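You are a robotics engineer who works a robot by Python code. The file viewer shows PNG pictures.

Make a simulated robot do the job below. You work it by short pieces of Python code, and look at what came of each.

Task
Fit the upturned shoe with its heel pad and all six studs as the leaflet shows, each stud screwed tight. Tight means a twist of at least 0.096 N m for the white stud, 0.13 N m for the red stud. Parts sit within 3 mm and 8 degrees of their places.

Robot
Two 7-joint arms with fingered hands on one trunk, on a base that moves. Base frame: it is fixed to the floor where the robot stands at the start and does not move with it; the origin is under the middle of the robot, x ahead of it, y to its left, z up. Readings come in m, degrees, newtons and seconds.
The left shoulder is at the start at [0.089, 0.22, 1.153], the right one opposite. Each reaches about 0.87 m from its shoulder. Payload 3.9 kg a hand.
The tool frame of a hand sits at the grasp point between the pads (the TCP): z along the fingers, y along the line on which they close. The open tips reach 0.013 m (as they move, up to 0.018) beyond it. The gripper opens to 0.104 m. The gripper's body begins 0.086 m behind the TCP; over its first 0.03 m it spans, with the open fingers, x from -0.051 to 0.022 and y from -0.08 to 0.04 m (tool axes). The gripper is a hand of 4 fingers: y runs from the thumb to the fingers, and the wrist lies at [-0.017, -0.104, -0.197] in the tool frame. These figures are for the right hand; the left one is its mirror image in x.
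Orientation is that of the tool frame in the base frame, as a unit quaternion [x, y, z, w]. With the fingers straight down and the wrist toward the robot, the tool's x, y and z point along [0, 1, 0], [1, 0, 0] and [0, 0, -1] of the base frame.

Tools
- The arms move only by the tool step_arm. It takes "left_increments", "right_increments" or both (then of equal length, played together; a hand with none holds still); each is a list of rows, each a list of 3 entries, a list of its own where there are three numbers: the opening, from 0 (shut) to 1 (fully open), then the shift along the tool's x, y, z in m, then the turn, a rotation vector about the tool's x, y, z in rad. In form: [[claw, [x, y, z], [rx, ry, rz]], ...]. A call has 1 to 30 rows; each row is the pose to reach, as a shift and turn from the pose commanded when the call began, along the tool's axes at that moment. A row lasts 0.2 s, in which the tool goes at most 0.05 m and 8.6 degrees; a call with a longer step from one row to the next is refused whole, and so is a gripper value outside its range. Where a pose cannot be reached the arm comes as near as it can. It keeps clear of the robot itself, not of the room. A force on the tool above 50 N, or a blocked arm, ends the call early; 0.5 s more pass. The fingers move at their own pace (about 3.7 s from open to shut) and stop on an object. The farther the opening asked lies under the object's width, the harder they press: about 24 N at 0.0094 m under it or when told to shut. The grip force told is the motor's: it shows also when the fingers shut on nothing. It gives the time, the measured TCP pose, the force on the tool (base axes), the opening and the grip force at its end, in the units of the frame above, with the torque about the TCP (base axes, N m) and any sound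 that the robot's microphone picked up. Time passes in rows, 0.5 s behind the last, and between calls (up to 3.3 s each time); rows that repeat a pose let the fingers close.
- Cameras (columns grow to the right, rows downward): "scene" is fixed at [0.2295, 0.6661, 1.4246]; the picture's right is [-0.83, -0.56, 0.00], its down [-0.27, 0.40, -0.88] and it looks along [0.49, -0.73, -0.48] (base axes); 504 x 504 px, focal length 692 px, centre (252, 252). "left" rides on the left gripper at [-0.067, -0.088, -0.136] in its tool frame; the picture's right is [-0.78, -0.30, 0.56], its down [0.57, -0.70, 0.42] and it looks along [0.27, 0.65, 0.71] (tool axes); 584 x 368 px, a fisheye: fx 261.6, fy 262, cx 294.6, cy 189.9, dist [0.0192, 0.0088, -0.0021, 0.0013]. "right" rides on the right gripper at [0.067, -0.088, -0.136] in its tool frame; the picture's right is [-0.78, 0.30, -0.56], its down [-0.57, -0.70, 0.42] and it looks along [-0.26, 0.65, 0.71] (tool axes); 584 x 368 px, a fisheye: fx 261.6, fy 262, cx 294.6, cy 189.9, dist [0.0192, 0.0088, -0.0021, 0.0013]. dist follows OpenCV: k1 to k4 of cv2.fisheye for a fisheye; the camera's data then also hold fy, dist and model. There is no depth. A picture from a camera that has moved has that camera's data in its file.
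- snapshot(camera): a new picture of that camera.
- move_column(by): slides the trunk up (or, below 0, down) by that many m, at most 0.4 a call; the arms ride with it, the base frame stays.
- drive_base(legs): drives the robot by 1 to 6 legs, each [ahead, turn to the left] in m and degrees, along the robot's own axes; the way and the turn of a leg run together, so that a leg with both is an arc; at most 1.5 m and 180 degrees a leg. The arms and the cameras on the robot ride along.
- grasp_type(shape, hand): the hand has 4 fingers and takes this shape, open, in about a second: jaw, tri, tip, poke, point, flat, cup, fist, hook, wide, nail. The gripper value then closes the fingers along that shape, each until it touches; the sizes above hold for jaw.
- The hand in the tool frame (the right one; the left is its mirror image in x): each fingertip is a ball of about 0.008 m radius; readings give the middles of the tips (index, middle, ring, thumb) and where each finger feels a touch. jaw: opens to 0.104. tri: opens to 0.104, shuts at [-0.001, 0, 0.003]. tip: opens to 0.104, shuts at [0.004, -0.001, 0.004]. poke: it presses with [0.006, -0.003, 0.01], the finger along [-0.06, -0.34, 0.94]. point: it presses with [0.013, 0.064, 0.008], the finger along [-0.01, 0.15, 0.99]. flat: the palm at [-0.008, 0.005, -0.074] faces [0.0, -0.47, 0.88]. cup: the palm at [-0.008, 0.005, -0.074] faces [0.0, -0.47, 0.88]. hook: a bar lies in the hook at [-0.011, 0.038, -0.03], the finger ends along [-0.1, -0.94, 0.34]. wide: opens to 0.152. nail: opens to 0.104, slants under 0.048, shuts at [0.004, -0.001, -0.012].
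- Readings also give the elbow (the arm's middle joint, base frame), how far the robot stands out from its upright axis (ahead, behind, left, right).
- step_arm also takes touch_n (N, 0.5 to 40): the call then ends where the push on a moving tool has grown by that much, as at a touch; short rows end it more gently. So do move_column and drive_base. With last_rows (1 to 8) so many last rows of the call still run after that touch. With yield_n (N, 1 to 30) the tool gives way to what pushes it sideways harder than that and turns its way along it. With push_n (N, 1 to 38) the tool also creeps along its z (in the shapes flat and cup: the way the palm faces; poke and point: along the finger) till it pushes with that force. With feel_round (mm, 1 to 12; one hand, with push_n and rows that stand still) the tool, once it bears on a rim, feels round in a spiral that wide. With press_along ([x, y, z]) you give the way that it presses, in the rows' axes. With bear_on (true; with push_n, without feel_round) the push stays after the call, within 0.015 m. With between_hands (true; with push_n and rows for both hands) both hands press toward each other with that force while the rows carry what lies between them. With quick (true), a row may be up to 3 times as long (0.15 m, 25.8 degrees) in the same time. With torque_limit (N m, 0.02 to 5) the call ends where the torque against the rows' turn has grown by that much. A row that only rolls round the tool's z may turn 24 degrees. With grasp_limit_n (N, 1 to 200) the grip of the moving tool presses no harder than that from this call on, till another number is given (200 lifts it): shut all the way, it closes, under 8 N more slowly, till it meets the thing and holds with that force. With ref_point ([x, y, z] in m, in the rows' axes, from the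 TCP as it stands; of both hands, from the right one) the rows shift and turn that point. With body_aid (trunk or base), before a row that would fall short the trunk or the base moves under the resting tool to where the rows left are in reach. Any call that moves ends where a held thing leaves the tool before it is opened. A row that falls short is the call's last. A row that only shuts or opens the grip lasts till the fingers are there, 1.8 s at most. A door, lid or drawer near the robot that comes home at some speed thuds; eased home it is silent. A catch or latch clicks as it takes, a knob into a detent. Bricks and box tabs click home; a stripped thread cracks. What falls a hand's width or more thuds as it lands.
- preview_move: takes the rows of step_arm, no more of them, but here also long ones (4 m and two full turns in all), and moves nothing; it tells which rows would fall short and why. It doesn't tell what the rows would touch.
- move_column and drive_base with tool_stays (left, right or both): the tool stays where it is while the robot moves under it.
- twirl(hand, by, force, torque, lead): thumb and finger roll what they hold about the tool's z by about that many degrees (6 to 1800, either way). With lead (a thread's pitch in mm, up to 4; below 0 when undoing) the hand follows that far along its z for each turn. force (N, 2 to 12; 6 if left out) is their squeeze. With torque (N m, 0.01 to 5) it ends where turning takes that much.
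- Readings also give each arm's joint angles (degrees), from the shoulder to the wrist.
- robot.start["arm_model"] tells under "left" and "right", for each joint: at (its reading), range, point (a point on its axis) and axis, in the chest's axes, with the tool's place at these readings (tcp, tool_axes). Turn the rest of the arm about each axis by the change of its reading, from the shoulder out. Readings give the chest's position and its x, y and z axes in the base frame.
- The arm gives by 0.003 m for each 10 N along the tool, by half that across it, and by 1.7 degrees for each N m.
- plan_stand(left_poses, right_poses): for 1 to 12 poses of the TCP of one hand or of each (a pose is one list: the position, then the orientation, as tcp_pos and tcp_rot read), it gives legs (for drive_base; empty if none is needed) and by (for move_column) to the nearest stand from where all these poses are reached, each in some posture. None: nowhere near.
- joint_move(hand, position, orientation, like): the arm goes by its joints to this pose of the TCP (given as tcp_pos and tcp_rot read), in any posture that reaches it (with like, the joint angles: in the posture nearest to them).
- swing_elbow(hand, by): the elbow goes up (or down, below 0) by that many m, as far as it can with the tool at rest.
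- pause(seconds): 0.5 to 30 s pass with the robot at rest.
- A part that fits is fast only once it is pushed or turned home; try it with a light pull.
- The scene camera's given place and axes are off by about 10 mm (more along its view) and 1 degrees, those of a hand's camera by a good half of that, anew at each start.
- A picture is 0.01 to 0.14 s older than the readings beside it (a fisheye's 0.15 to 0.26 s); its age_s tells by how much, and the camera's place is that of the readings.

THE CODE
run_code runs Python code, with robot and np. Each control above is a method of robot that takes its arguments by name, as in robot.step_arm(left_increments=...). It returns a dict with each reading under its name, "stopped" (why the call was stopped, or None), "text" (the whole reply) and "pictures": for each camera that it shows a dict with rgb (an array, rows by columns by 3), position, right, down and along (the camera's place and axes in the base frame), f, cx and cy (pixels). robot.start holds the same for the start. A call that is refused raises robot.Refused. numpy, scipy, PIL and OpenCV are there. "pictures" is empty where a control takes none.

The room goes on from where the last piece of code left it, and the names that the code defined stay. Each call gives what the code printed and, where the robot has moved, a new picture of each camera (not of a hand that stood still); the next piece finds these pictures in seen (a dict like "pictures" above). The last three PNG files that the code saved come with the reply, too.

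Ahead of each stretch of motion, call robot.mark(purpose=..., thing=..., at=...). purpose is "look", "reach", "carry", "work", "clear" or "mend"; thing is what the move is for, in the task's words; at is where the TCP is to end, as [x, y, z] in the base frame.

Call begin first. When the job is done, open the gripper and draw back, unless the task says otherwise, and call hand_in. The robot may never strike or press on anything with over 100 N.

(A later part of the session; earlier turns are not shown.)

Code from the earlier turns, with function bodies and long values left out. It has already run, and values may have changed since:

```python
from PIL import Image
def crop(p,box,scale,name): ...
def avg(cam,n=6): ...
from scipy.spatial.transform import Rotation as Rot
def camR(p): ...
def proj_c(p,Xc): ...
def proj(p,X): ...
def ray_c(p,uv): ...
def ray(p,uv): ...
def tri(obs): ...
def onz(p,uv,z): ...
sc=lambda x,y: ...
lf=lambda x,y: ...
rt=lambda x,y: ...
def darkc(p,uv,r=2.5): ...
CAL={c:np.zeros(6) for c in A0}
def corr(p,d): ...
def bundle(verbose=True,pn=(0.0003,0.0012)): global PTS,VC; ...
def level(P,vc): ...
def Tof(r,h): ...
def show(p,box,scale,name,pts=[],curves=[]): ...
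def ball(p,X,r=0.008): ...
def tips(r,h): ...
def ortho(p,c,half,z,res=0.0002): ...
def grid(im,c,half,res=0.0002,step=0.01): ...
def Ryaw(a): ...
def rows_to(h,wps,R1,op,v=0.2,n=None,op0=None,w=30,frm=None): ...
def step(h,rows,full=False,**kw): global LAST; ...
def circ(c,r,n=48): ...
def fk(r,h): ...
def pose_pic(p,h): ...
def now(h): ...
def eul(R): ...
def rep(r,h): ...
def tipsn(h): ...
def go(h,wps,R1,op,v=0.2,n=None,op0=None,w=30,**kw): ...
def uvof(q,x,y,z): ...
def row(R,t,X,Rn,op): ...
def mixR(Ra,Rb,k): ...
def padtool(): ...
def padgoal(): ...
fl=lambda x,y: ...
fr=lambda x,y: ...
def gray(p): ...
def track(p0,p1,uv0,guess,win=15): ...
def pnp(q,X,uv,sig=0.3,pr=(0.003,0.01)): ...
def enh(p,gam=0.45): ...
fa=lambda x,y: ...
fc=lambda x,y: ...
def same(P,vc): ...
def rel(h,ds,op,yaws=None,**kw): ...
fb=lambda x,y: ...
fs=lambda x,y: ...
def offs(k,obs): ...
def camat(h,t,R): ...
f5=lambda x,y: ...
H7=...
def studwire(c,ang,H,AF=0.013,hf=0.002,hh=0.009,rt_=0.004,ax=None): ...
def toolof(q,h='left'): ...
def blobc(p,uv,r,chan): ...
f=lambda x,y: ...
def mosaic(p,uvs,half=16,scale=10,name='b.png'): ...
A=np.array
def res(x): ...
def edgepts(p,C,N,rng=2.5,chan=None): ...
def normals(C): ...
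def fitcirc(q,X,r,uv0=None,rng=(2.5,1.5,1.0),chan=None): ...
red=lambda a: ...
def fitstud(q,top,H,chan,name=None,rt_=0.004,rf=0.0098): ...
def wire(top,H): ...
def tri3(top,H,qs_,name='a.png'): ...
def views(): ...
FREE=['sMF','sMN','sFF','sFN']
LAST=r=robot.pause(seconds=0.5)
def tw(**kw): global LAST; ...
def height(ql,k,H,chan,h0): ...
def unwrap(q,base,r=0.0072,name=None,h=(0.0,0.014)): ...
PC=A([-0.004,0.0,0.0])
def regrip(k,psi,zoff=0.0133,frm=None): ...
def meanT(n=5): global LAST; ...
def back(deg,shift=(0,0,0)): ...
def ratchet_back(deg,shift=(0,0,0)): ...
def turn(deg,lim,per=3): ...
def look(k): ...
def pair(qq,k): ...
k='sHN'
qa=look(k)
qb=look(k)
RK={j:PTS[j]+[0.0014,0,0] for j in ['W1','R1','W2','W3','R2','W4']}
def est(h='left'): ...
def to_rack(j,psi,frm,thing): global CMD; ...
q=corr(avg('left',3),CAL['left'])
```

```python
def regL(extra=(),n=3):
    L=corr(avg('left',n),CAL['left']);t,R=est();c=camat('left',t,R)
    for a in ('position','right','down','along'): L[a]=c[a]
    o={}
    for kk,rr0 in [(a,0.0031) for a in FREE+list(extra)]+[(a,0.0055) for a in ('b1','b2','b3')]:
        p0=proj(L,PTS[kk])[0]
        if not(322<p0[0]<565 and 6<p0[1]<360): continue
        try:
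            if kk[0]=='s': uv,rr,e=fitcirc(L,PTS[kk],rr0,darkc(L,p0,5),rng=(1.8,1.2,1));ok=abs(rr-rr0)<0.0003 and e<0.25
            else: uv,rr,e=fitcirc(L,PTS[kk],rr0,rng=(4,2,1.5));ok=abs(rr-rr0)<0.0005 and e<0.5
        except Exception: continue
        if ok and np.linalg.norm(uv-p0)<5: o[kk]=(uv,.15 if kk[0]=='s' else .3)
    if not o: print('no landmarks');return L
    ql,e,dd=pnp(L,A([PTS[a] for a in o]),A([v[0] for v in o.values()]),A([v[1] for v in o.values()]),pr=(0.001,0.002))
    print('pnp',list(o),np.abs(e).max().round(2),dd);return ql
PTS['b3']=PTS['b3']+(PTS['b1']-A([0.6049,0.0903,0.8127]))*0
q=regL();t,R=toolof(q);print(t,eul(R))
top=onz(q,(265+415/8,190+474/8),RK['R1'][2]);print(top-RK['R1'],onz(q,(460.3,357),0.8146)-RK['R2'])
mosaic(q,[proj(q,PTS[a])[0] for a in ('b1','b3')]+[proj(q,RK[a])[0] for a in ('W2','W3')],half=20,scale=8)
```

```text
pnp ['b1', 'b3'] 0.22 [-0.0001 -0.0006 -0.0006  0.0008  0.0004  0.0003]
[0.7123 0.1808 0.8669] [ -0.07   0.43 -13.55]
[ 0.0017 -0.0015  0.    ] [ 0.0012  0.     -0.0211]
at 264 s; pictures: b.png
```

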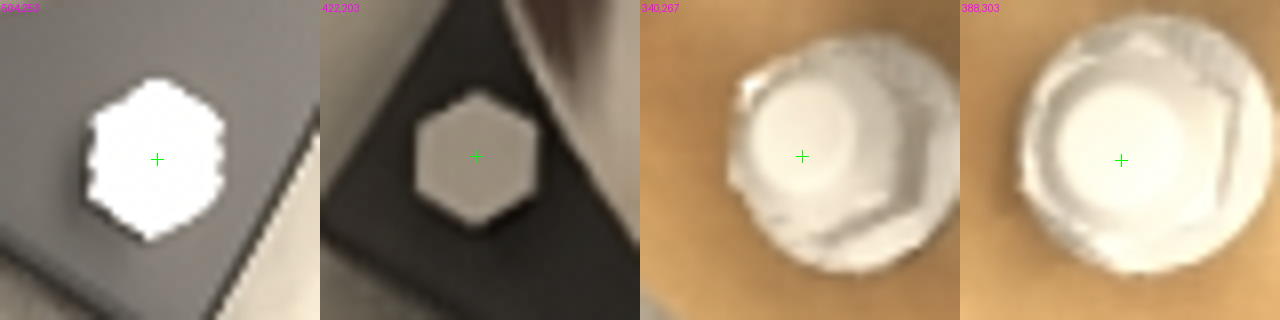

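```python
PG=A([-0.004,0.0005,0])
def down_to(top,psi,frm,z=0.8283):
    Rg=Ryaw(psi);Xg=np.r_[top[:2],z]-Rg@PG
    rows=rows_to('left',[Xg+[0,0,0.022],Xg],Rg,0.23,n=6,frm=frm);rows+=[rows[-1]]
    r=step('left',rows,touch_n=3.0);print(Xg,est()[0],eul(est()[1]));return r
r=down_to(top,-11,(t,R))
q=regL();t,R=toolof(q);print(t,eul(R),R.T@(top-t))
show(q,(250,190,350,300),9,'a.png',curves=wire(np.r_[(t+R@PG)[:2],top[2]],0.021))
```

```text
t 266.2 stop: None | left [0.7119 0.1816 0.8299] [  0.08  -0.06 -10.95] read [0.7138, 0.1817, 0.829] F [0.6, -0.5, 1.8] T [0.0, 0.02, 0.0] gap 0.0244 grip 0.1
    left_touch: [-, -, -, [-0.0038, -0.0247, 0.0126]]
    left joints allow a turn about the tool's z of: [0.0, -90.0]
[0.7135 0.1813 0.8283] [0.7128 0.1814 0.8295] [  0.05  -0.01 -11.  ]
pnp ['b1', 'b3'] 0.39 [-0.0011 -0.0002  0.0011  0.0019 -0.0004  0.0016]
[0.7143 0.1821 0.8296] [  0.09  -0.08 -11.12] [-0.0049 -0.0001 -0.0061]
at 266 s; pictures: scene, left, a.png
```

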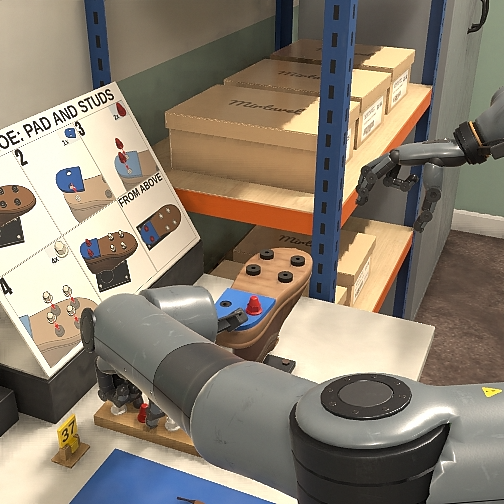

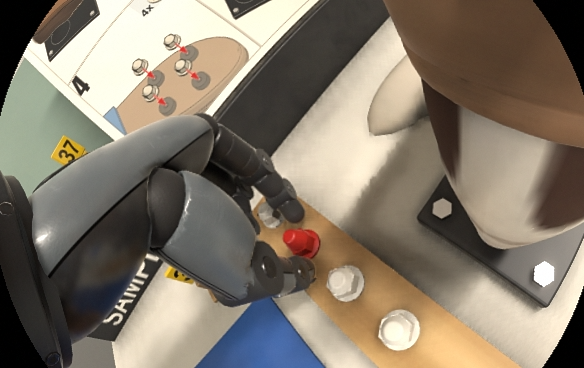

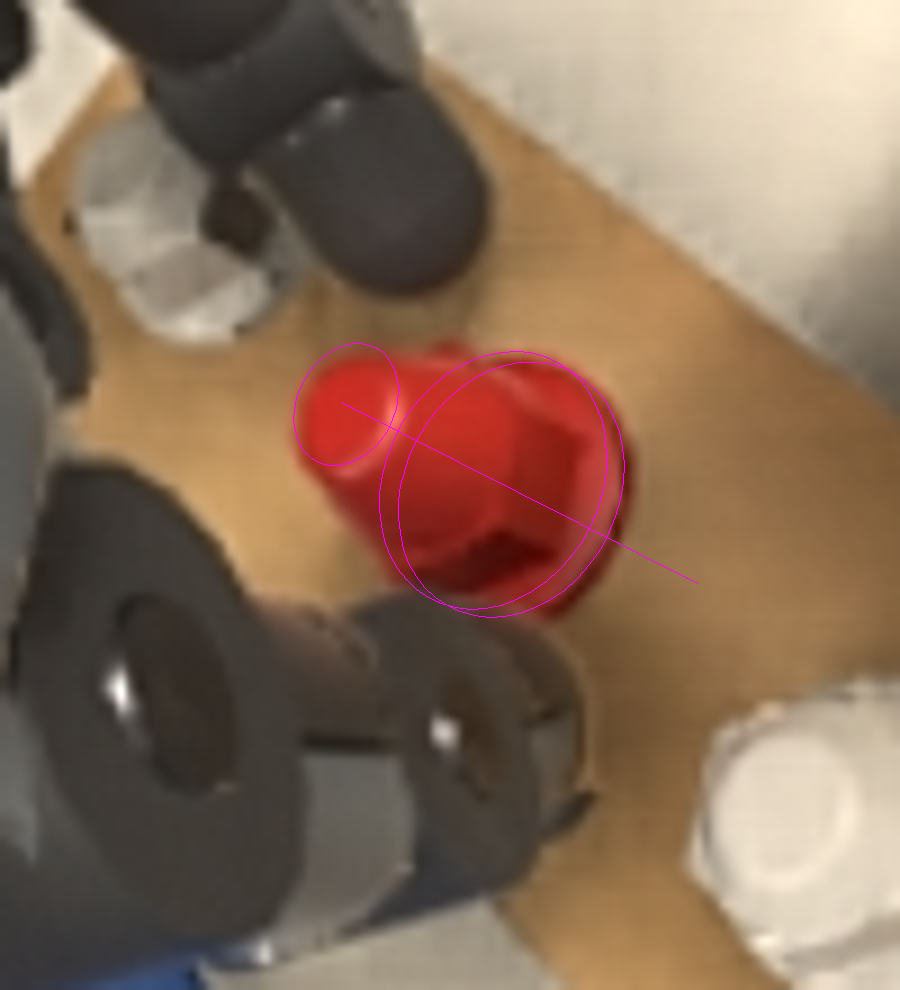

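```python
def grip(d=(0,0,0)):
    d=list(map(float,d));return step('left',[[0.2,d,[0,0,0]],[0.0,d,[0,0,0]]],grasp_limit_n=10)
def carry(k,psi,thing,frm,hover=0.0245):
    t,R=frm;Rg=Ryaw(psi);tg=PTS[k]+[0,0,hover]-Rg@PG
    robot.mark(purpose='carry',thing=thing,at=(tg-[0,0,hover-0.017]).tolist())
    lead=[[0.0,(R.T@A([0,0,z])).tolist(),[0,0,0]] for z in (0.002,0.007)]
    t1=t+[0,0,0.012]
    rows=rows_to('left',[np.r_[t[:2],1.03],np.r_[tg[:2],1.03],tg],Rg,0,v=0.2,frm=(t1,R))
    for a in rows: a[1]=(A(a[1])+R.T@(t1-t)).tolist()
    rows=lead+rows+[rows[-1]]*2
    pv=robot.preview_move(left_increments=rows)['text']
    if not pv.startswith('every'): print(pv);return
    return step('left',rows)
r=grip((0,-0.0006,-0.0002));G=avg('left',2)
tc=r.get('left_touch')
if tc and tc[0] and tc[3]:
    k='sHF';t=(t+est()[0])/2
    r=carry(k,25,'red stud',(t,Ryaw(-11)))
    ql,qs,qr=views();t,R=toolof(ql);print(t,eul(R))
    top=t+R@(PG+[0,0,-0.007]);print(top-PTS[k],proj(ql,top))
    tri3(top,0.021,[(ql,30),(qs,20),(qr,20)])
    Image.fromarray(np.hstack([show(p,(272,215,327,265),10,None) for p in (G,ql)])).save('b.png')
```

```text
t 267.8 stop: None | left [0.7128 0.1821 0.8296] [  0.15  -0.04 -11.02] read [0.7133, 0.1824, 0.8291] F [-0.1, 1.0, 0.9] T [0.0, 0.0, -0.04] gap 0.0135 grip 9.4
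    left_touch: [[-0.0052, 0.0068, 0.0033], -, -, [-0.0014, -0.0066, 0.0019]]
    left joints allow a turn about the tool's z of: [0.0, -90.0]
t 271.3 stop: None | left [0.6587 0.073  0.9761] [-0.18 -0.02 24.89] read [0.6596, 0.0741, 0.9747] F [0.4, 0.3, -0.4] T [0.01, -0.01, -0.02] gap 0.0143 grip 9.6
    left_mean force: [-0.41, 0.17, 0.09]
    left_touch: [[-0.0061, 0.0071, 0.0029], -, -, [-0.0019, -0.0074, 0.0022]]
    right_mean force: [0.06, 0.05, 0.01]
    left joints allow a turn about the tool's z of: [50.0, -80.0]
pnp ['sMF', 'sFF'] 0.05
[0.6595 0.073  0.9759] [-0.23 -0.07 25.  ]
[-0.     -0.0008  0.0322] [[287.1842 234.2804]]
at 271 s; pictures: scene, left, a.png, b.png
```

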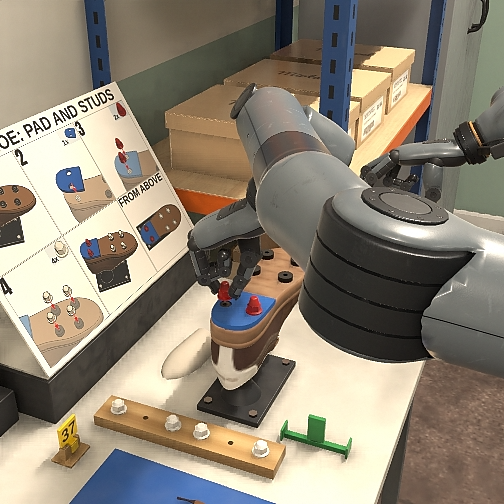

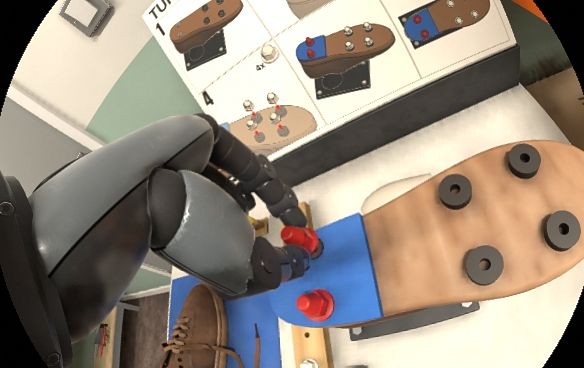

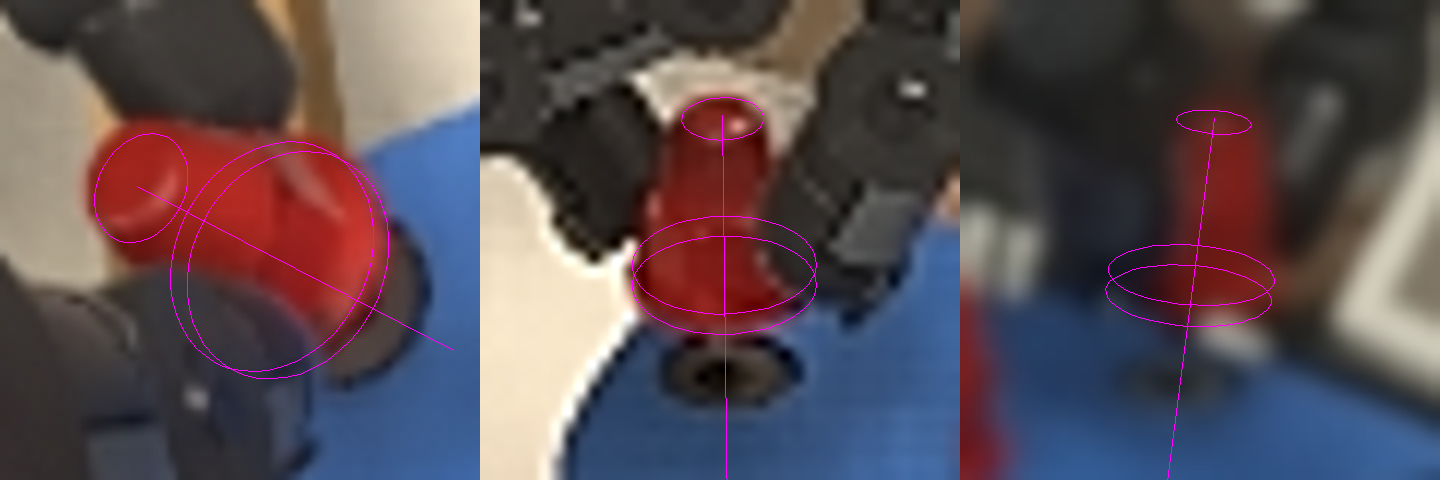

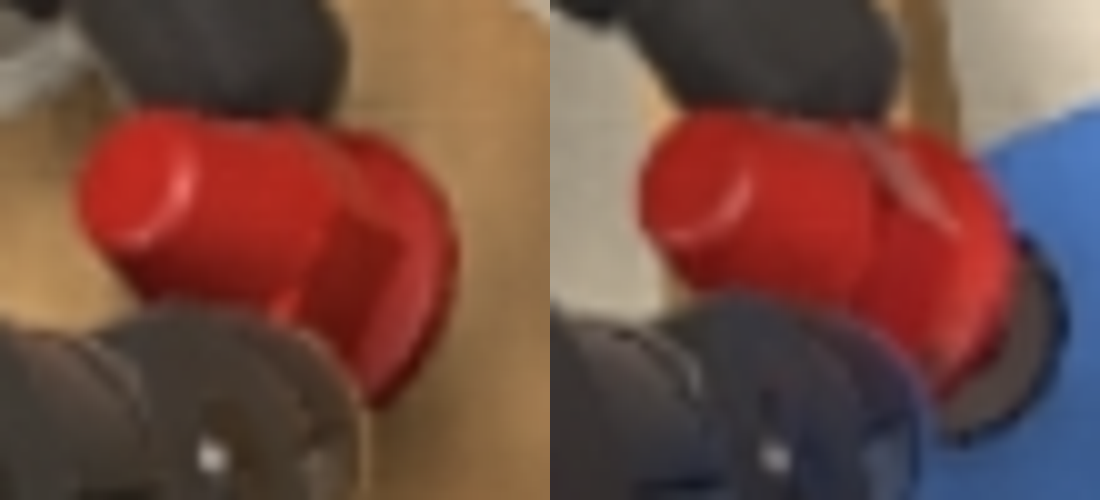

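```python
def insert(k,dxy,depth,H,topt):
    zs=[0.0008]+list(np.arange(0.0028,depth+0.0035,0.002))
    r=rel('left',[[dxy[0],dxy[1],-z] for z in zs],0.0,touch_n=2.0)
    ql,qs,qr=views();t,R=toolof(ql);top=t+R@topt;print(t,eul(R),'top',top-PTS[k])
    tri3(np.r_[PTS[k][:2],top[2]],H,[(ql,30),(qs,20),(qr,20)]);return ql
def views():
    ql=regL()
    qs=dict(VC['scene0']);qs['rgb']=avg('scene',3)['rgb']
    qr=dict(VC['right7']);qr['rgb']=avg('right',3)['rgb']
    uv=A([[164,113.],[226,90],[258,102],[118,214],[66,173],[222,168]]);sh=np.median(track(H7,qr,uv,uv,21)-uv,0);qr['cx']+=sh[0];qr['cy']+=sh[1]
    return ql,qs,qr
ql=insert('sHF',(-0.0006,0.0005),0.008,0.021,A([-0.004,0.0011,-0.007]))
```

```text
t 273.3 stop: stopped in row 6 (left hand): the force on the tool changed by as much as was asked; the commanded pose now lies on the row's line, as far along as the tool got | left [0.6586 0.0737 0.9676] [-0.33 -0.07 24.94] read [0.6596, 0.0742, 0.9676] F [-0.2, -0.3, 1.1] T [-0.02, -0.01, 0.0] gap 0.0154 grip 9.8
    left_touch: [[-0.0056, 0.0067, 0.003], -, -, [-0.0026, -0.0069, 0.0022]]
    left joints allow a turn about the tool's z of: [50.0, -80.0]
    stopped in row 6 (left hand): the force on the tool changed by as much as was asked; the commanded pose now lies on the row's line, as far along as the tool got
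pnp ['sMF', 'sMN', 'sFF', 'b1', 'b3'] 2.46 [-0.0004 -0.0008  0.0012 -0.0032  0.0053  0.0003]
[0.6595 0.074  0.9668] [-0.4   0.3  24.83] top [0.0005 0.0005 0.0231]
at 273 s; pictures: scene, left, a.png
```

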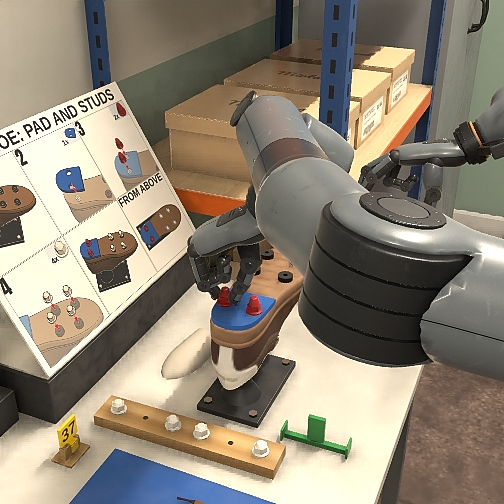

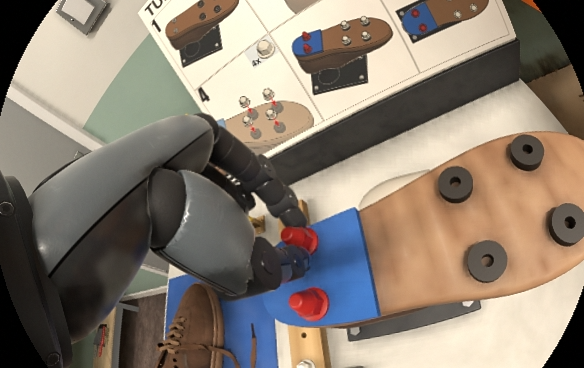

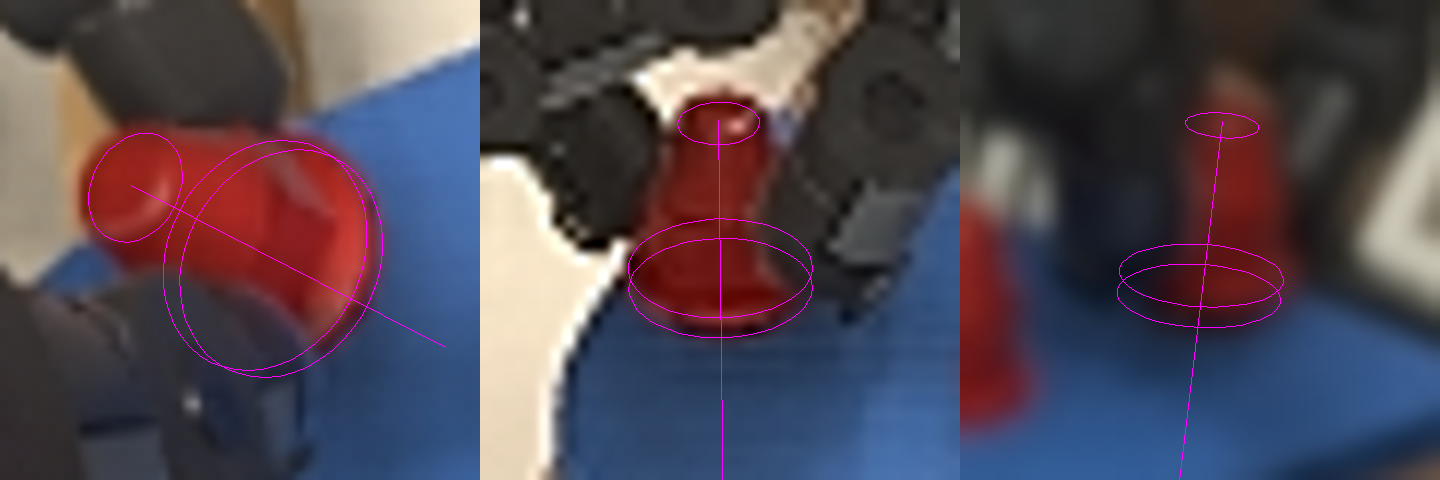

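```python
_pnp=pnp
def pnp(q,X,uv,sig=0.3,pr=(0.003,0.01)):
    sig=A(sig,float)*np.ones(len(X))
    for it in range(3):
        q2,e,d=_pnp(q,X,uv,sig,pr);m=np.linalg.norm(e,axis=1)*(sig<5)
        if m.max()>0.9 and (sig<5).sum()>2: sig[m.argmax()]=50
        else: break
    return q2,e[sig<5],d
robot.mark(purpose='work',thing='red stud',at=(PTS[k]+[0,0.003,0.014]).tolist())
r=turn(27,0.08,per=7)
r=tw(by=1380,lead=0.35,force=6,torque=0.06);print(r['left_joint angles'])
ql=look(k);ql,qs,qr=views();print(height(ql,k,0.021,red,0.021))
tri3(PTS[k]+[0,0,0.0205],0.021,[(ql,30),(qs,20),(qr,20)])
```

```text
t 274.5 stop: None | left [0.6608 0.0742 0.9684] [-0.06 -0.35 -1.75] read [0.6622, 0.0741, 0.967] F [-1.0, -1.1, 0.9] T [0.01, 0.01, 0.04] gap 0.0155 grip 10.1
    left_touch: [[-0.007, 0.0068, 0.0021], -, -, [-0.0024, -0.0088, 0.0022]]
    left joints allow a turn about the tool's z of: [30.0, -100.0]
t 336.9 stop: None | left [0.6599 0.0701 0.968 ] [  1.41  -1.01 -12.12] read [0.66, 0.0708, 0.9686] F [0.2, 0.0, -0.4] T [0.02, 0.0, -0.01] gap 0.0211 grip 0.2
    left_mean force: [-0.03, -0.12, 0.15]
    right_mean force: [-0.02, 0.11, -0.28]
    fingers rolled: 550.0
    strokes: 9
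[87.5, 54.7, -79.2, 82.6, -106.0, 56.7, -139.0]
pnp ['sMF', 'sMN', 'sFF', 'sFN', 'b1', 'b2'] 0.3 [ 0.0003  0.0002  0.0008  0.0002 -0.0011  0.0006]
  tool [0.6604 0.0708 0.9676] [  1.42  -1.01 -12.1 ] stud in tool [-0.0003  0.0012  0.0069] tips [-0.0085, 0.018, 0.0035] [-0.0003, -0.0193, 0.0032]
pnp ['sMF', 'sMN', 'sFF', 'sFN', 'b1', 'b2'] 0.32 [ 0.0003  0.0002  0.0008  0.0002 -0.0011  0.0005]
([np.float64(22.98), np.float64(22.33)], np.float64(22.66))
at 337 s; pictures: scene, left, a.png
```

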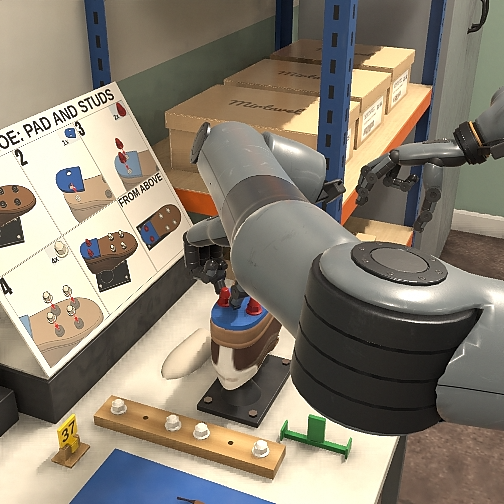

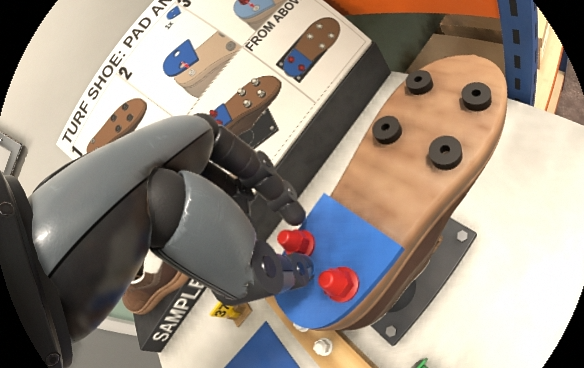

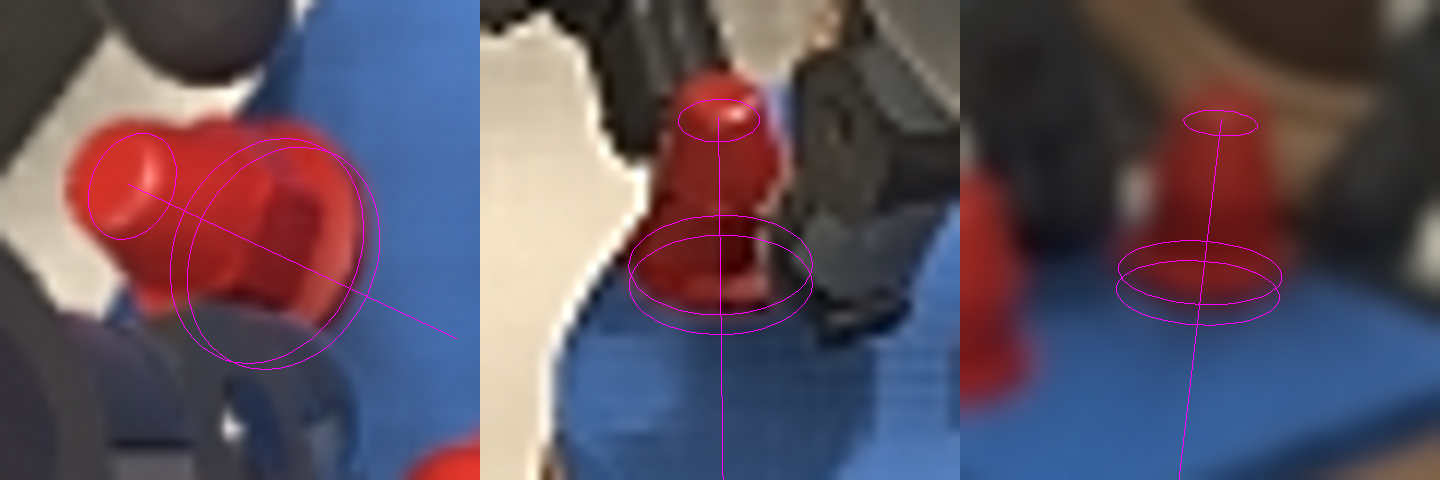

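```python
r=tw(by=480,lead=1.0,force=6,torque=0.06)
ql=look(k);h=height(ql,k,0.021,red,0.021);print(h)
if r['stopped'] is None and h[1]>20.75:
    r=tw(by=float(min(480,60*round((h[1]-20.5)*380/60))),lead=0.5,force=6,torque=0.06);print(r['left_joint angles'])
    ql=look(k);print(height(ql,k,0.021,red,0.0205))
pair([ql],k)
```

```text
t 392.0 stop: None | left [0.6613 0.0707 0.9662] [  2.69  -1.03 -12.65] read [0.661, 0.0709, 0.9668] F [-0.2, 0.1, 0.7] T [0.0, 0.01, -0.01] gap 0.017 grip 0.0
    left_mean force: [0.01, 0.11, 1.06]
    left_touch: [[-0.0128, 0.0181, 0.0127], -, -, [-0.0035, -0.0218, 0.0146]]
    right_mean force: [-0.08, 0.18, 0.01]
    fingers rolled: 480.0
    strokes: 8
pnp ['sMF', 'sMN', 'sFF', 'sFN', 'b1', 'b2'] 0.34 [ 0.0007  0.      0.0004  0.0003 -0.0006  0.0006]
  tool [0.6605 0.0703 0.9655] [  2.67  -1.02 -12.65] stud in tool [0.0002 0.001  0.0048] tips [-0.0073, 0.0166, 0.0047] [0.0011, -0.0188, 0.0024]
([np.float64(21.61), np.float64(21.53)], np.float64(21.57))
t 446.0 stop: None | left [0.6574 0.0681 0.9657] [  3.35  -0.91 -13.03] read [0.6569, 0.0673, 0.965] F [-1.3, 0.1, 1.2] T [-0.01, 0.04, -0.01] gap 0.0205 grip 0.0
    left_mean force: [-0.98, -1.21, -0.18]
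    right_mean force: [0.02, 0.03, 0.15]
    fingers rolled: 420.0
    strokes: 8
[88.8, 53.9, -80.8, 83.1, -106.8, 57.2, -138.7]
pnp ['sMF', 'sMN', 'sFF', 'sFN', 'b1', 'b2'] 0.2 [-0.0001  0.0002  0.0003  0.001  -0.0012 -0.0007]
  tool [0.6572 0.0679 0.9651] [  3.35  -0.92 -13.07] stud in tool [0.0033 0.0037 0.0046] tips [-0.0076, 0.0161, 0.0046] [-0.0015, -0.0187, 0.0025]
([np.float64(21.08), np.float64(20.37)], np.float64(20.72))
at 446 s; pictures: scene, left, a.png, b.png
```

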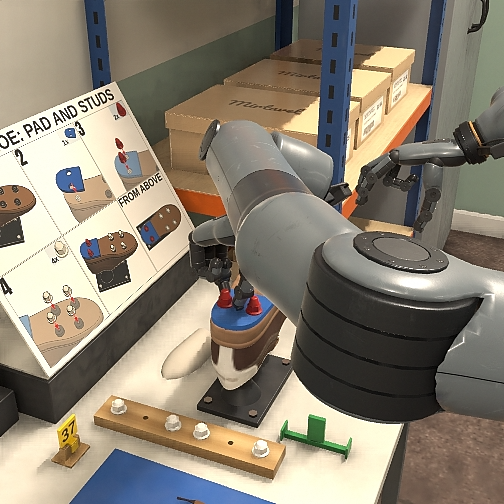

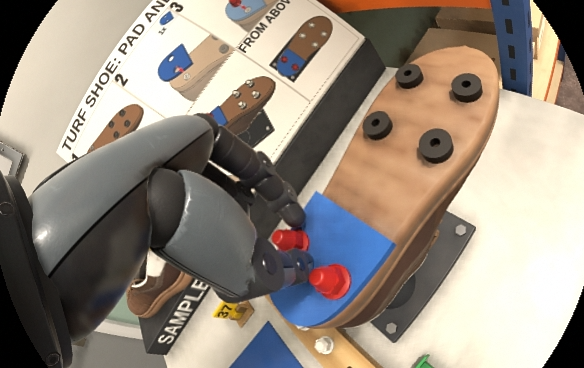

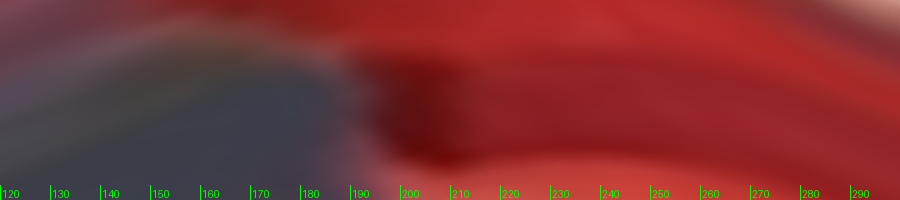

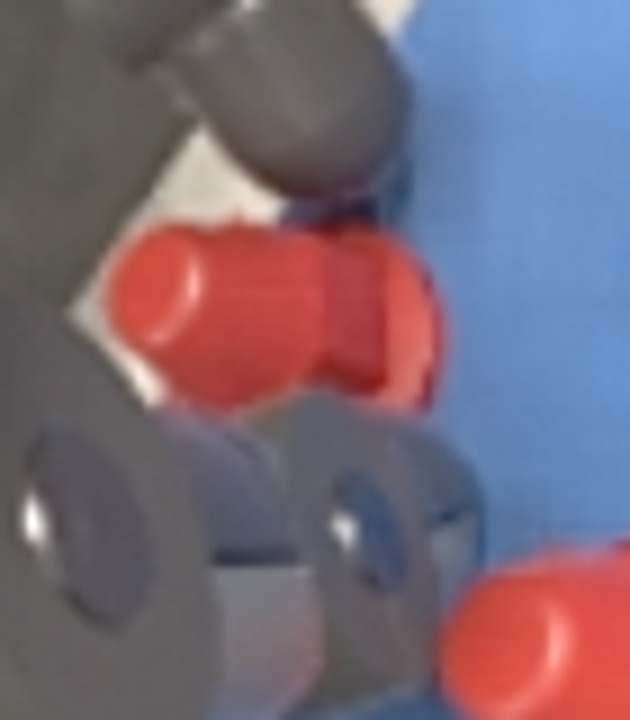

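```python
PC=A([-0.0037,0.0,0.0])
def room():
    v=LAST.get("left joints allow a turn about the tool's z of");return v[0] if v else 0
def stroke(deg,target):
    T0=LAST['left_torque'][2];T0=min(max(T0,0.0),0.12)
    r=turn(deg,max(0.05,target-T0),per=2.2)
    return r
r=regrip(k,17,zoff=0.0145,frm=toolof(ql));qa=look(k)
r=stroke(42,0.17);meanT(2);qb=look(k);pair([qa,qb],k);print(height(qb,k,0.021,red,0.0205))
```

```text
t 449.0 stop: None | left [0.6604 0.0713 0.9655] [-0.34  0.1  16.81] read [0.6605, 0.0724, 0.9648] F [0.1, -1.7, -0.1] T [0.01, 0.05, 0.02] gap 0.0123 grip 17.1
    left_mean force: [-0.07, -0.06, 0.18]
    left_touch: [[-0.0057, 0.0064, 0.0023], -, -, [0.0002, -0.0078, 0.0028]]
    right_mean force: [-0.06, -0.02, -0.11]
    left joints allow a turn about the tool's z of: [40.0, -80.0]
pnp ['sMF', 'sMN', 'sFF', 'sFN', 'b1', 'b2'] 0.36 [ 0.0001 -0.      0.0001  0.0014 -0.0013  0.0001]
  tool [0.6605 0.0724 0.9653] [-0.34  0.07 16.87] stud in tool [-0.0022  0.0006  0.0046] tips [-0.0089, 0.0102, 0.0034] [0.002, -0.0127, 0.0017]
t 453.4 stop: None | left [0.6627 0.073  0.9678] [ -0.14  -0.12 -24.82] read [0.663, 0.0727, 0.9678] F [-1.2, -1.5, 1.7] T [0.0, 0.01, 0.11] gap 0.0098 grip 24.1
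    left_touch: [[-0.0067, 0.0061, 0.0049], -, -, [-0.001, -0.0076, 0.0054]]
    left joints allow a turn about the tool's z of: [0.0, -120.0]
Tz [0.1  0.11] T [ 0.    -0.03   0.105] F [-0.285 -1.47   2.23 ]
pnp ['sMF', 'sMN', 'sFF', 'sFN', 'b1', 'b2'] 0.22 [-0.      0.0006  0.0003  0.0005 -0.0012 -0.0007]
  tool [0.6625 0.0734 0.9672] [ -0.18  -0.17 -25.11] stud in tool [-0.003   0.0005  0.0065] tips [-0.0083, 0.0101, 0.0041] [-0.0007, -0.0131, 0.004]
([np.float64(20.69), np.float64(20.38)], np.float64(20.54))
at 454 s; pictures: scene, left, a.png, b.png
```

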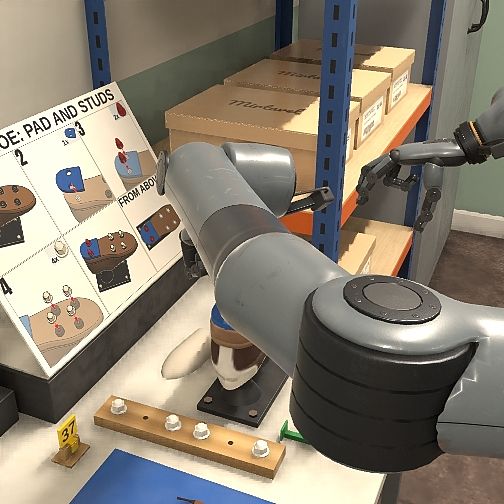

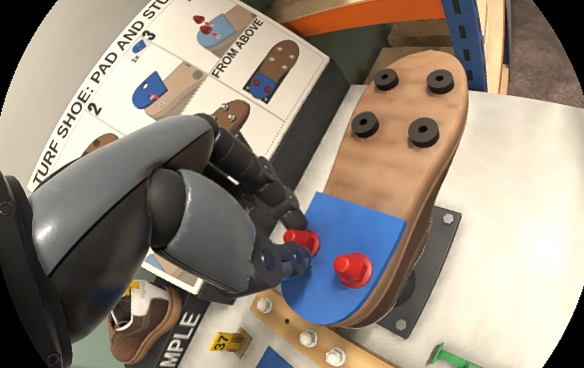

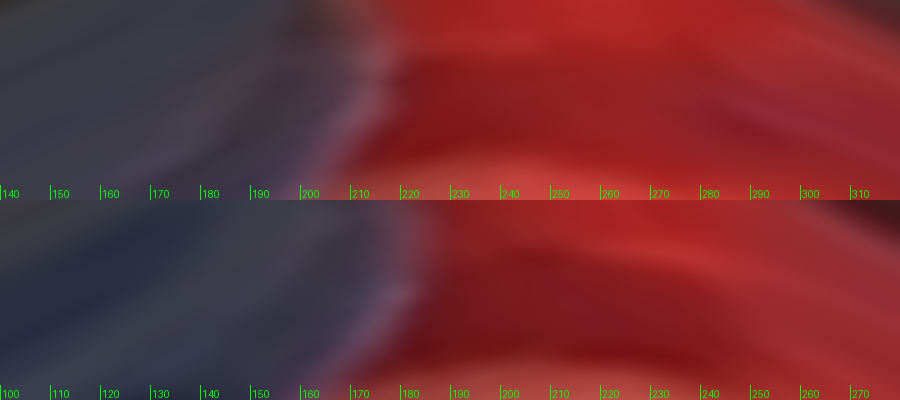

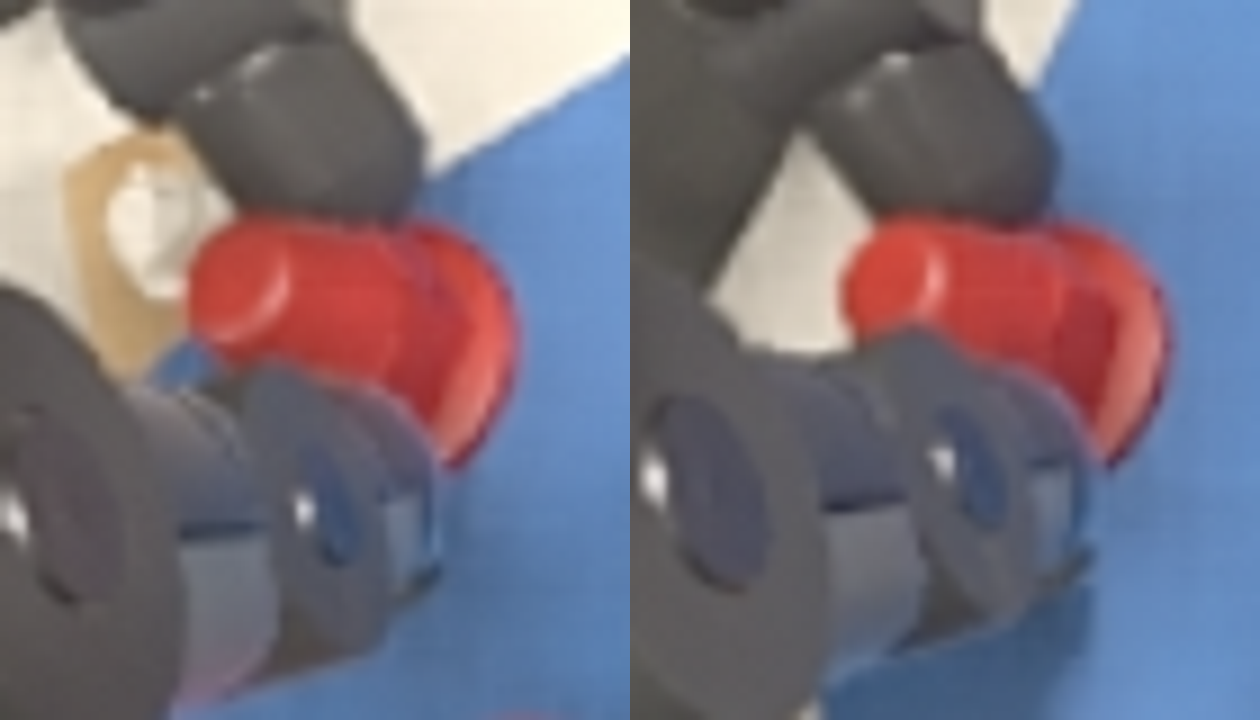

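```python
r=ratchet_back(62,(0.0004,0,0.0008));qa=look(k)
r=stroke(40,0.18);meanT(2);qb=look(k);pair([qa,qb],k);print(height(qb,k,0.021,red,0.0205))
```

```text
t 458.3 stop: None | left [0.6592 0.0723 0.9657] [-0.42 -0.11 36.87] read [0.6596, 0.0715, 0.9649] F [-0.4, -2.6, 0.7] T [0.0, -0.01, 0.11] gap 0.0098 grip 24.4
    left_mean force: [-0.12, -0.72, 0.95]
    left_touch: [[-0.0072, 0.0056, 0.0026], -, -, [0.0, -0.0072, 0.0028]]
    right_mean force: [-0.09, -0.1, 0.08]
    left joints allow a turn about the tool's z of: [60.0, -60.0]
pnp ['sMF', 'sFF'] 0.04 [ 0.0005  0.0001  0.0008  0.0003 -0.0002  0.0006]
  tool [0.6598 0.0725 0.9642] [-0.37 -0.08 36.9 ] stud in tool [-0.0028  0.0003  0.0035] tips [-0.0083, 0.0101, 0.0041] [0.0003, -0.0125, 0.0021]
t 463.0 stop: stopped in row 12 (left hand): the torque grew by the amount asked; the commanded pose is now the measured one | left [0.6596 0.0738 0.9648] [-0.21  0.01 13.63] read [0.6604, 0.0743, 0.9648] F [-0.8, -1.9, 1.7] T [0.02, -0.02, 0.15] gap 0.0091 grip 23.6
    left_touch: [[-0.0072, 0.0059, 0.0036], -, -, [-0.0017, -0.0082, 0.0026]]
    left joints allow a turn about the tool's z of: [40.0, -90.0]
    stopped in row 12 (left hand): the torque grew by the amount asked; the commanded pose is now the measured one
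Tz [0.2  0.21] T [-0.01  -0.015  0.205] F [-0.37  -0.375  0.325]
pnp ['sMF', 'sMN', 'sFF', 'sFN', 'b1', 'b2'] 0.36 [ 0.001  -0.0003  0.0004  0.0002 -0.0016  0.0003]
  tool [0.6608 0.0735 0.9644] [-0.18  0.02 13.71] stud in tool [-0.0031  0.0001  0.0036] tips [-0.0085, 0.0113, 0.0049] [0.0008, -0.0144, 0.0027]
([np.float64(20.68), np.float64(20.27)], np.float64(20.48))
at 464 s; pictures: scene, left, a.png, b.png
```

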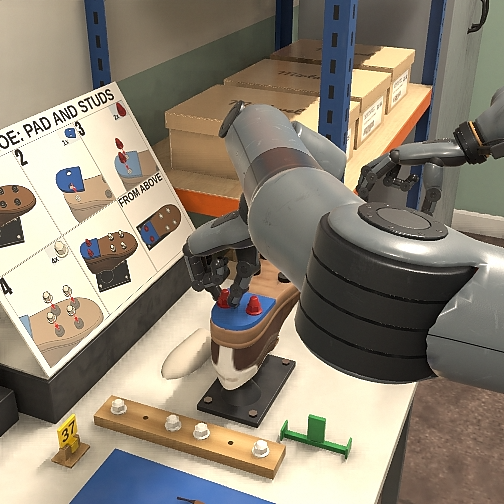

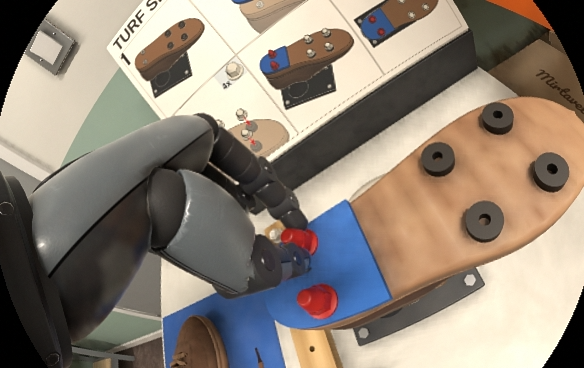

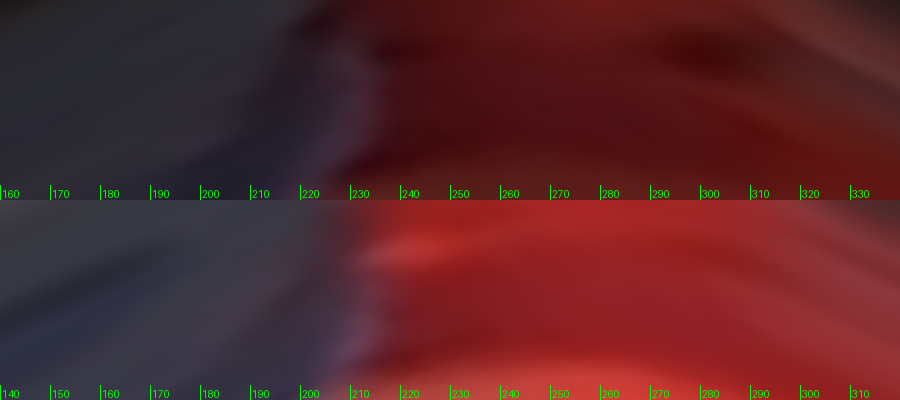

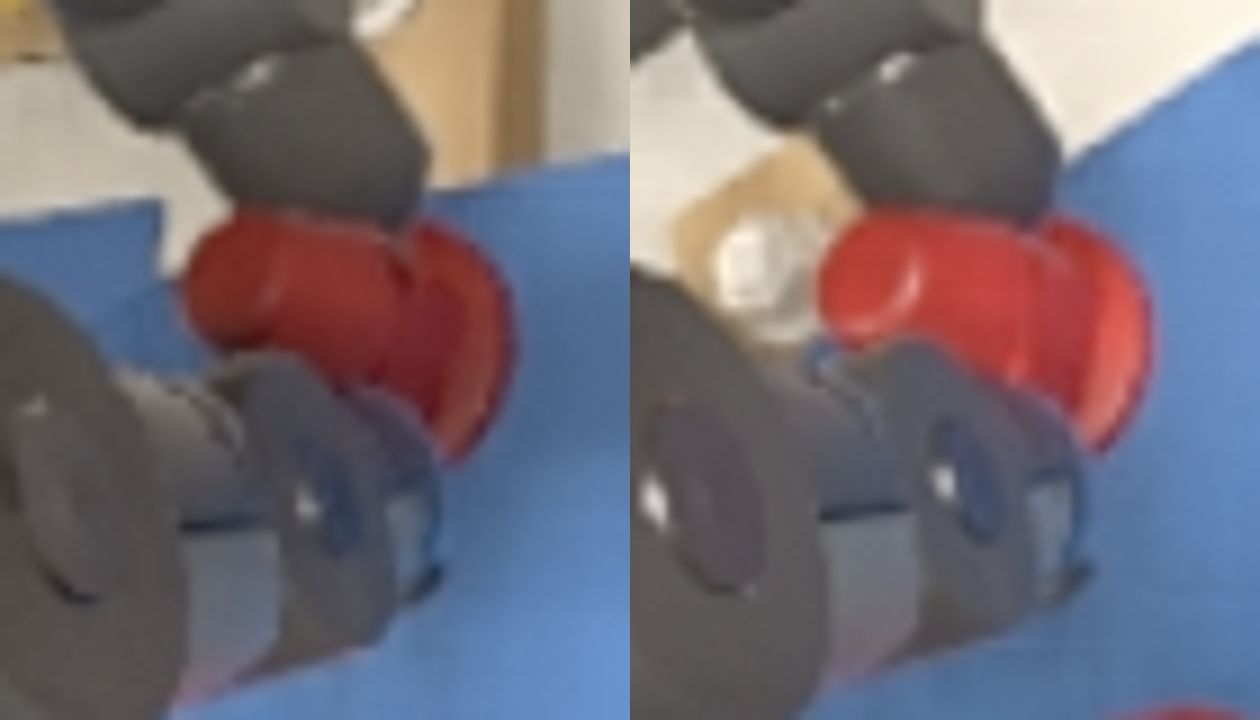

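```python
for j,d in dict(W1=(1.8,-2.0),W2=(1.6,-1.0),W3=(1.4,-0.5),W4=(1.0,0.4)).items(): RK[j]=RK[j]+A([*d,0])/1000
REF=[qb]
to_rack('W1',-10,toolof(qb),('red stud','white stud'))
q=regL();t,R=toolof(q);print(t,eul(R))
show(q,(290,220,360,290),13,'a.png',curves=wire(RK['W1'],0.0153))
```

```text
t 465.6 stop: None | left [0.6614 0.0726 0.9655] [-0.32  0.17 13.4 ] read [0.6607, 0.0743, 0.9647] F [0.6, -0.7, 1.1] T [-0.02, 0.02, 0.0] gap 0.0264 grip 0.1
    left_mean force: [0.01, -0.15, 0.33]
    left_touch: [-, -, -, [-0.0035, -0.029, 0.0079]]
    right_mean force: [-0.12, 0.24, -0.2]
    left joints allow a turn about the tool's z of: [40.0, -90.0]
t 468.7 stop: None | left [0.7539 0.1883 0.8678] [ -0.02   0.19 -10.2 ] read [0.7549, 0.1877, 0.8657] F [0.3, -0.3, 0.8] T [0.03, 0.01, 0.0] gap 0.0273 grip 0.1
    left joints allow a turn about the tool's z of: [0.0, -80.0]
[0.7529 0.1888 0.868 ] [0.7541 0.1883 0.8668] [ -0.09   0.19 -10.24] [72.9, 47.2, -74.7, 50.9, -95.2, 43.8, -169.8]
pnp ['b3'] 0.09 [-0.001   0.0002  0.001   0.0001 -0.001   0.0003]
[0.7552 0.1894 0.8667] [ -0.04   0.15 -10.23]
at 469 s; pictures: scene, left, a.png
```

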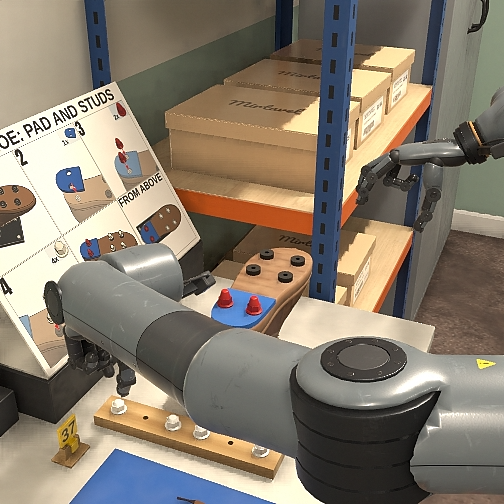

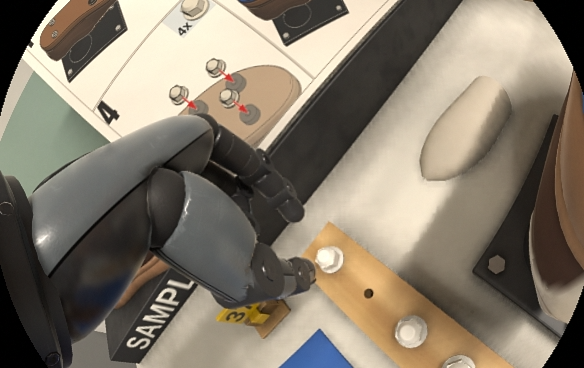

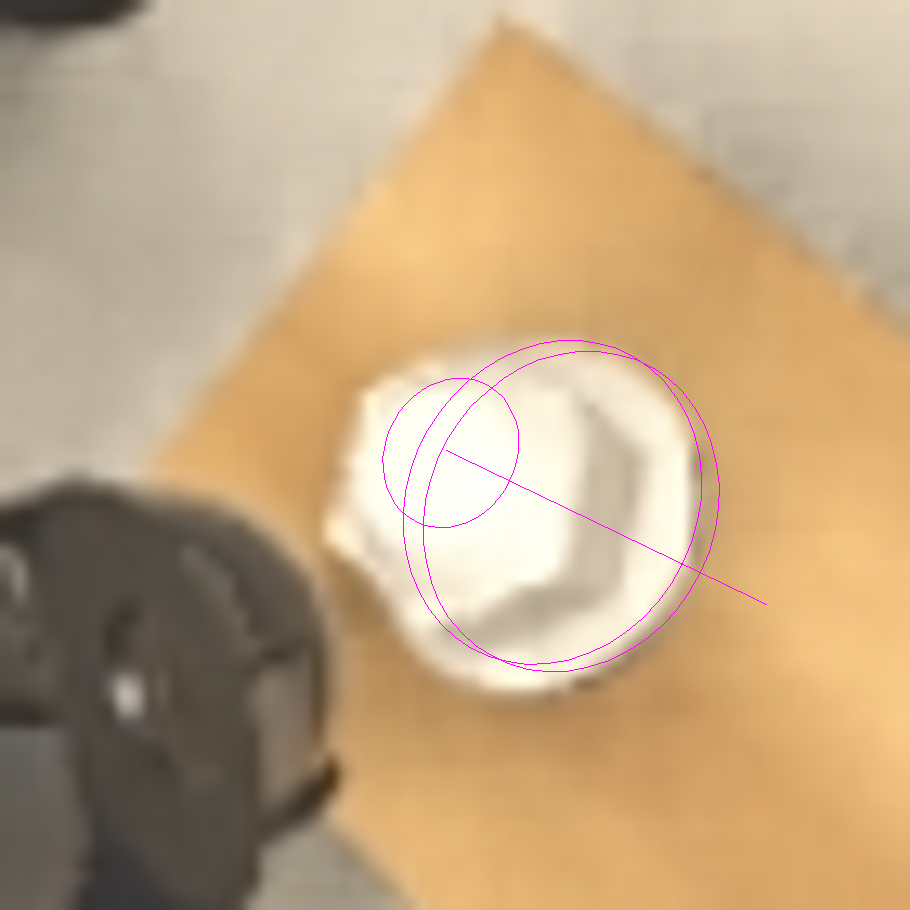

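```python
top=onz(q,proj(q,RK['W1'])[0]+A([-14,17])/13,RK['W1'][2]);print(top-RK['W1'])
r=down_to(top,-9,(t,R),z=0.8288)
q=regL();t,R=toolof(q);print(t,eul(R),R.T@(top-t))
show(q,(250,190,350,300),9,'a.png',curves=wire(np.r_[(t+R@PG)[:2],top[2]],0.0153))
```

```text
[-0.0002  0.0012  0.    ]
t 470.8 stop: None | left [0.7504 0.1915 0.8309] [ 0.18 -0.19 -9.2 ] read [0.7507, 0.1895, 0.8304] F [1.1, 0.1, -0.2] T [0.02, -0.03, -0.01] gap 0.0251 grip 0.1
    left joints allow a turn about the tool's z of: [0.0, -70.0]
[0.7521 0.1904 0.8288] [0.7505 0.1911 0.8309] [ 0.24 -0.14 -9.25]
pnp ['b3'] 0.01 [-0.0001 -0.0001  0.0001  0.     -0.0001 -0.    ]
[0.7506 0.1911 0.8309] [ 0.25 -0.15 -9.25] [-0.0045  0.0021  0.0011]
at 471 s; pictures: scene, left, a.png
```

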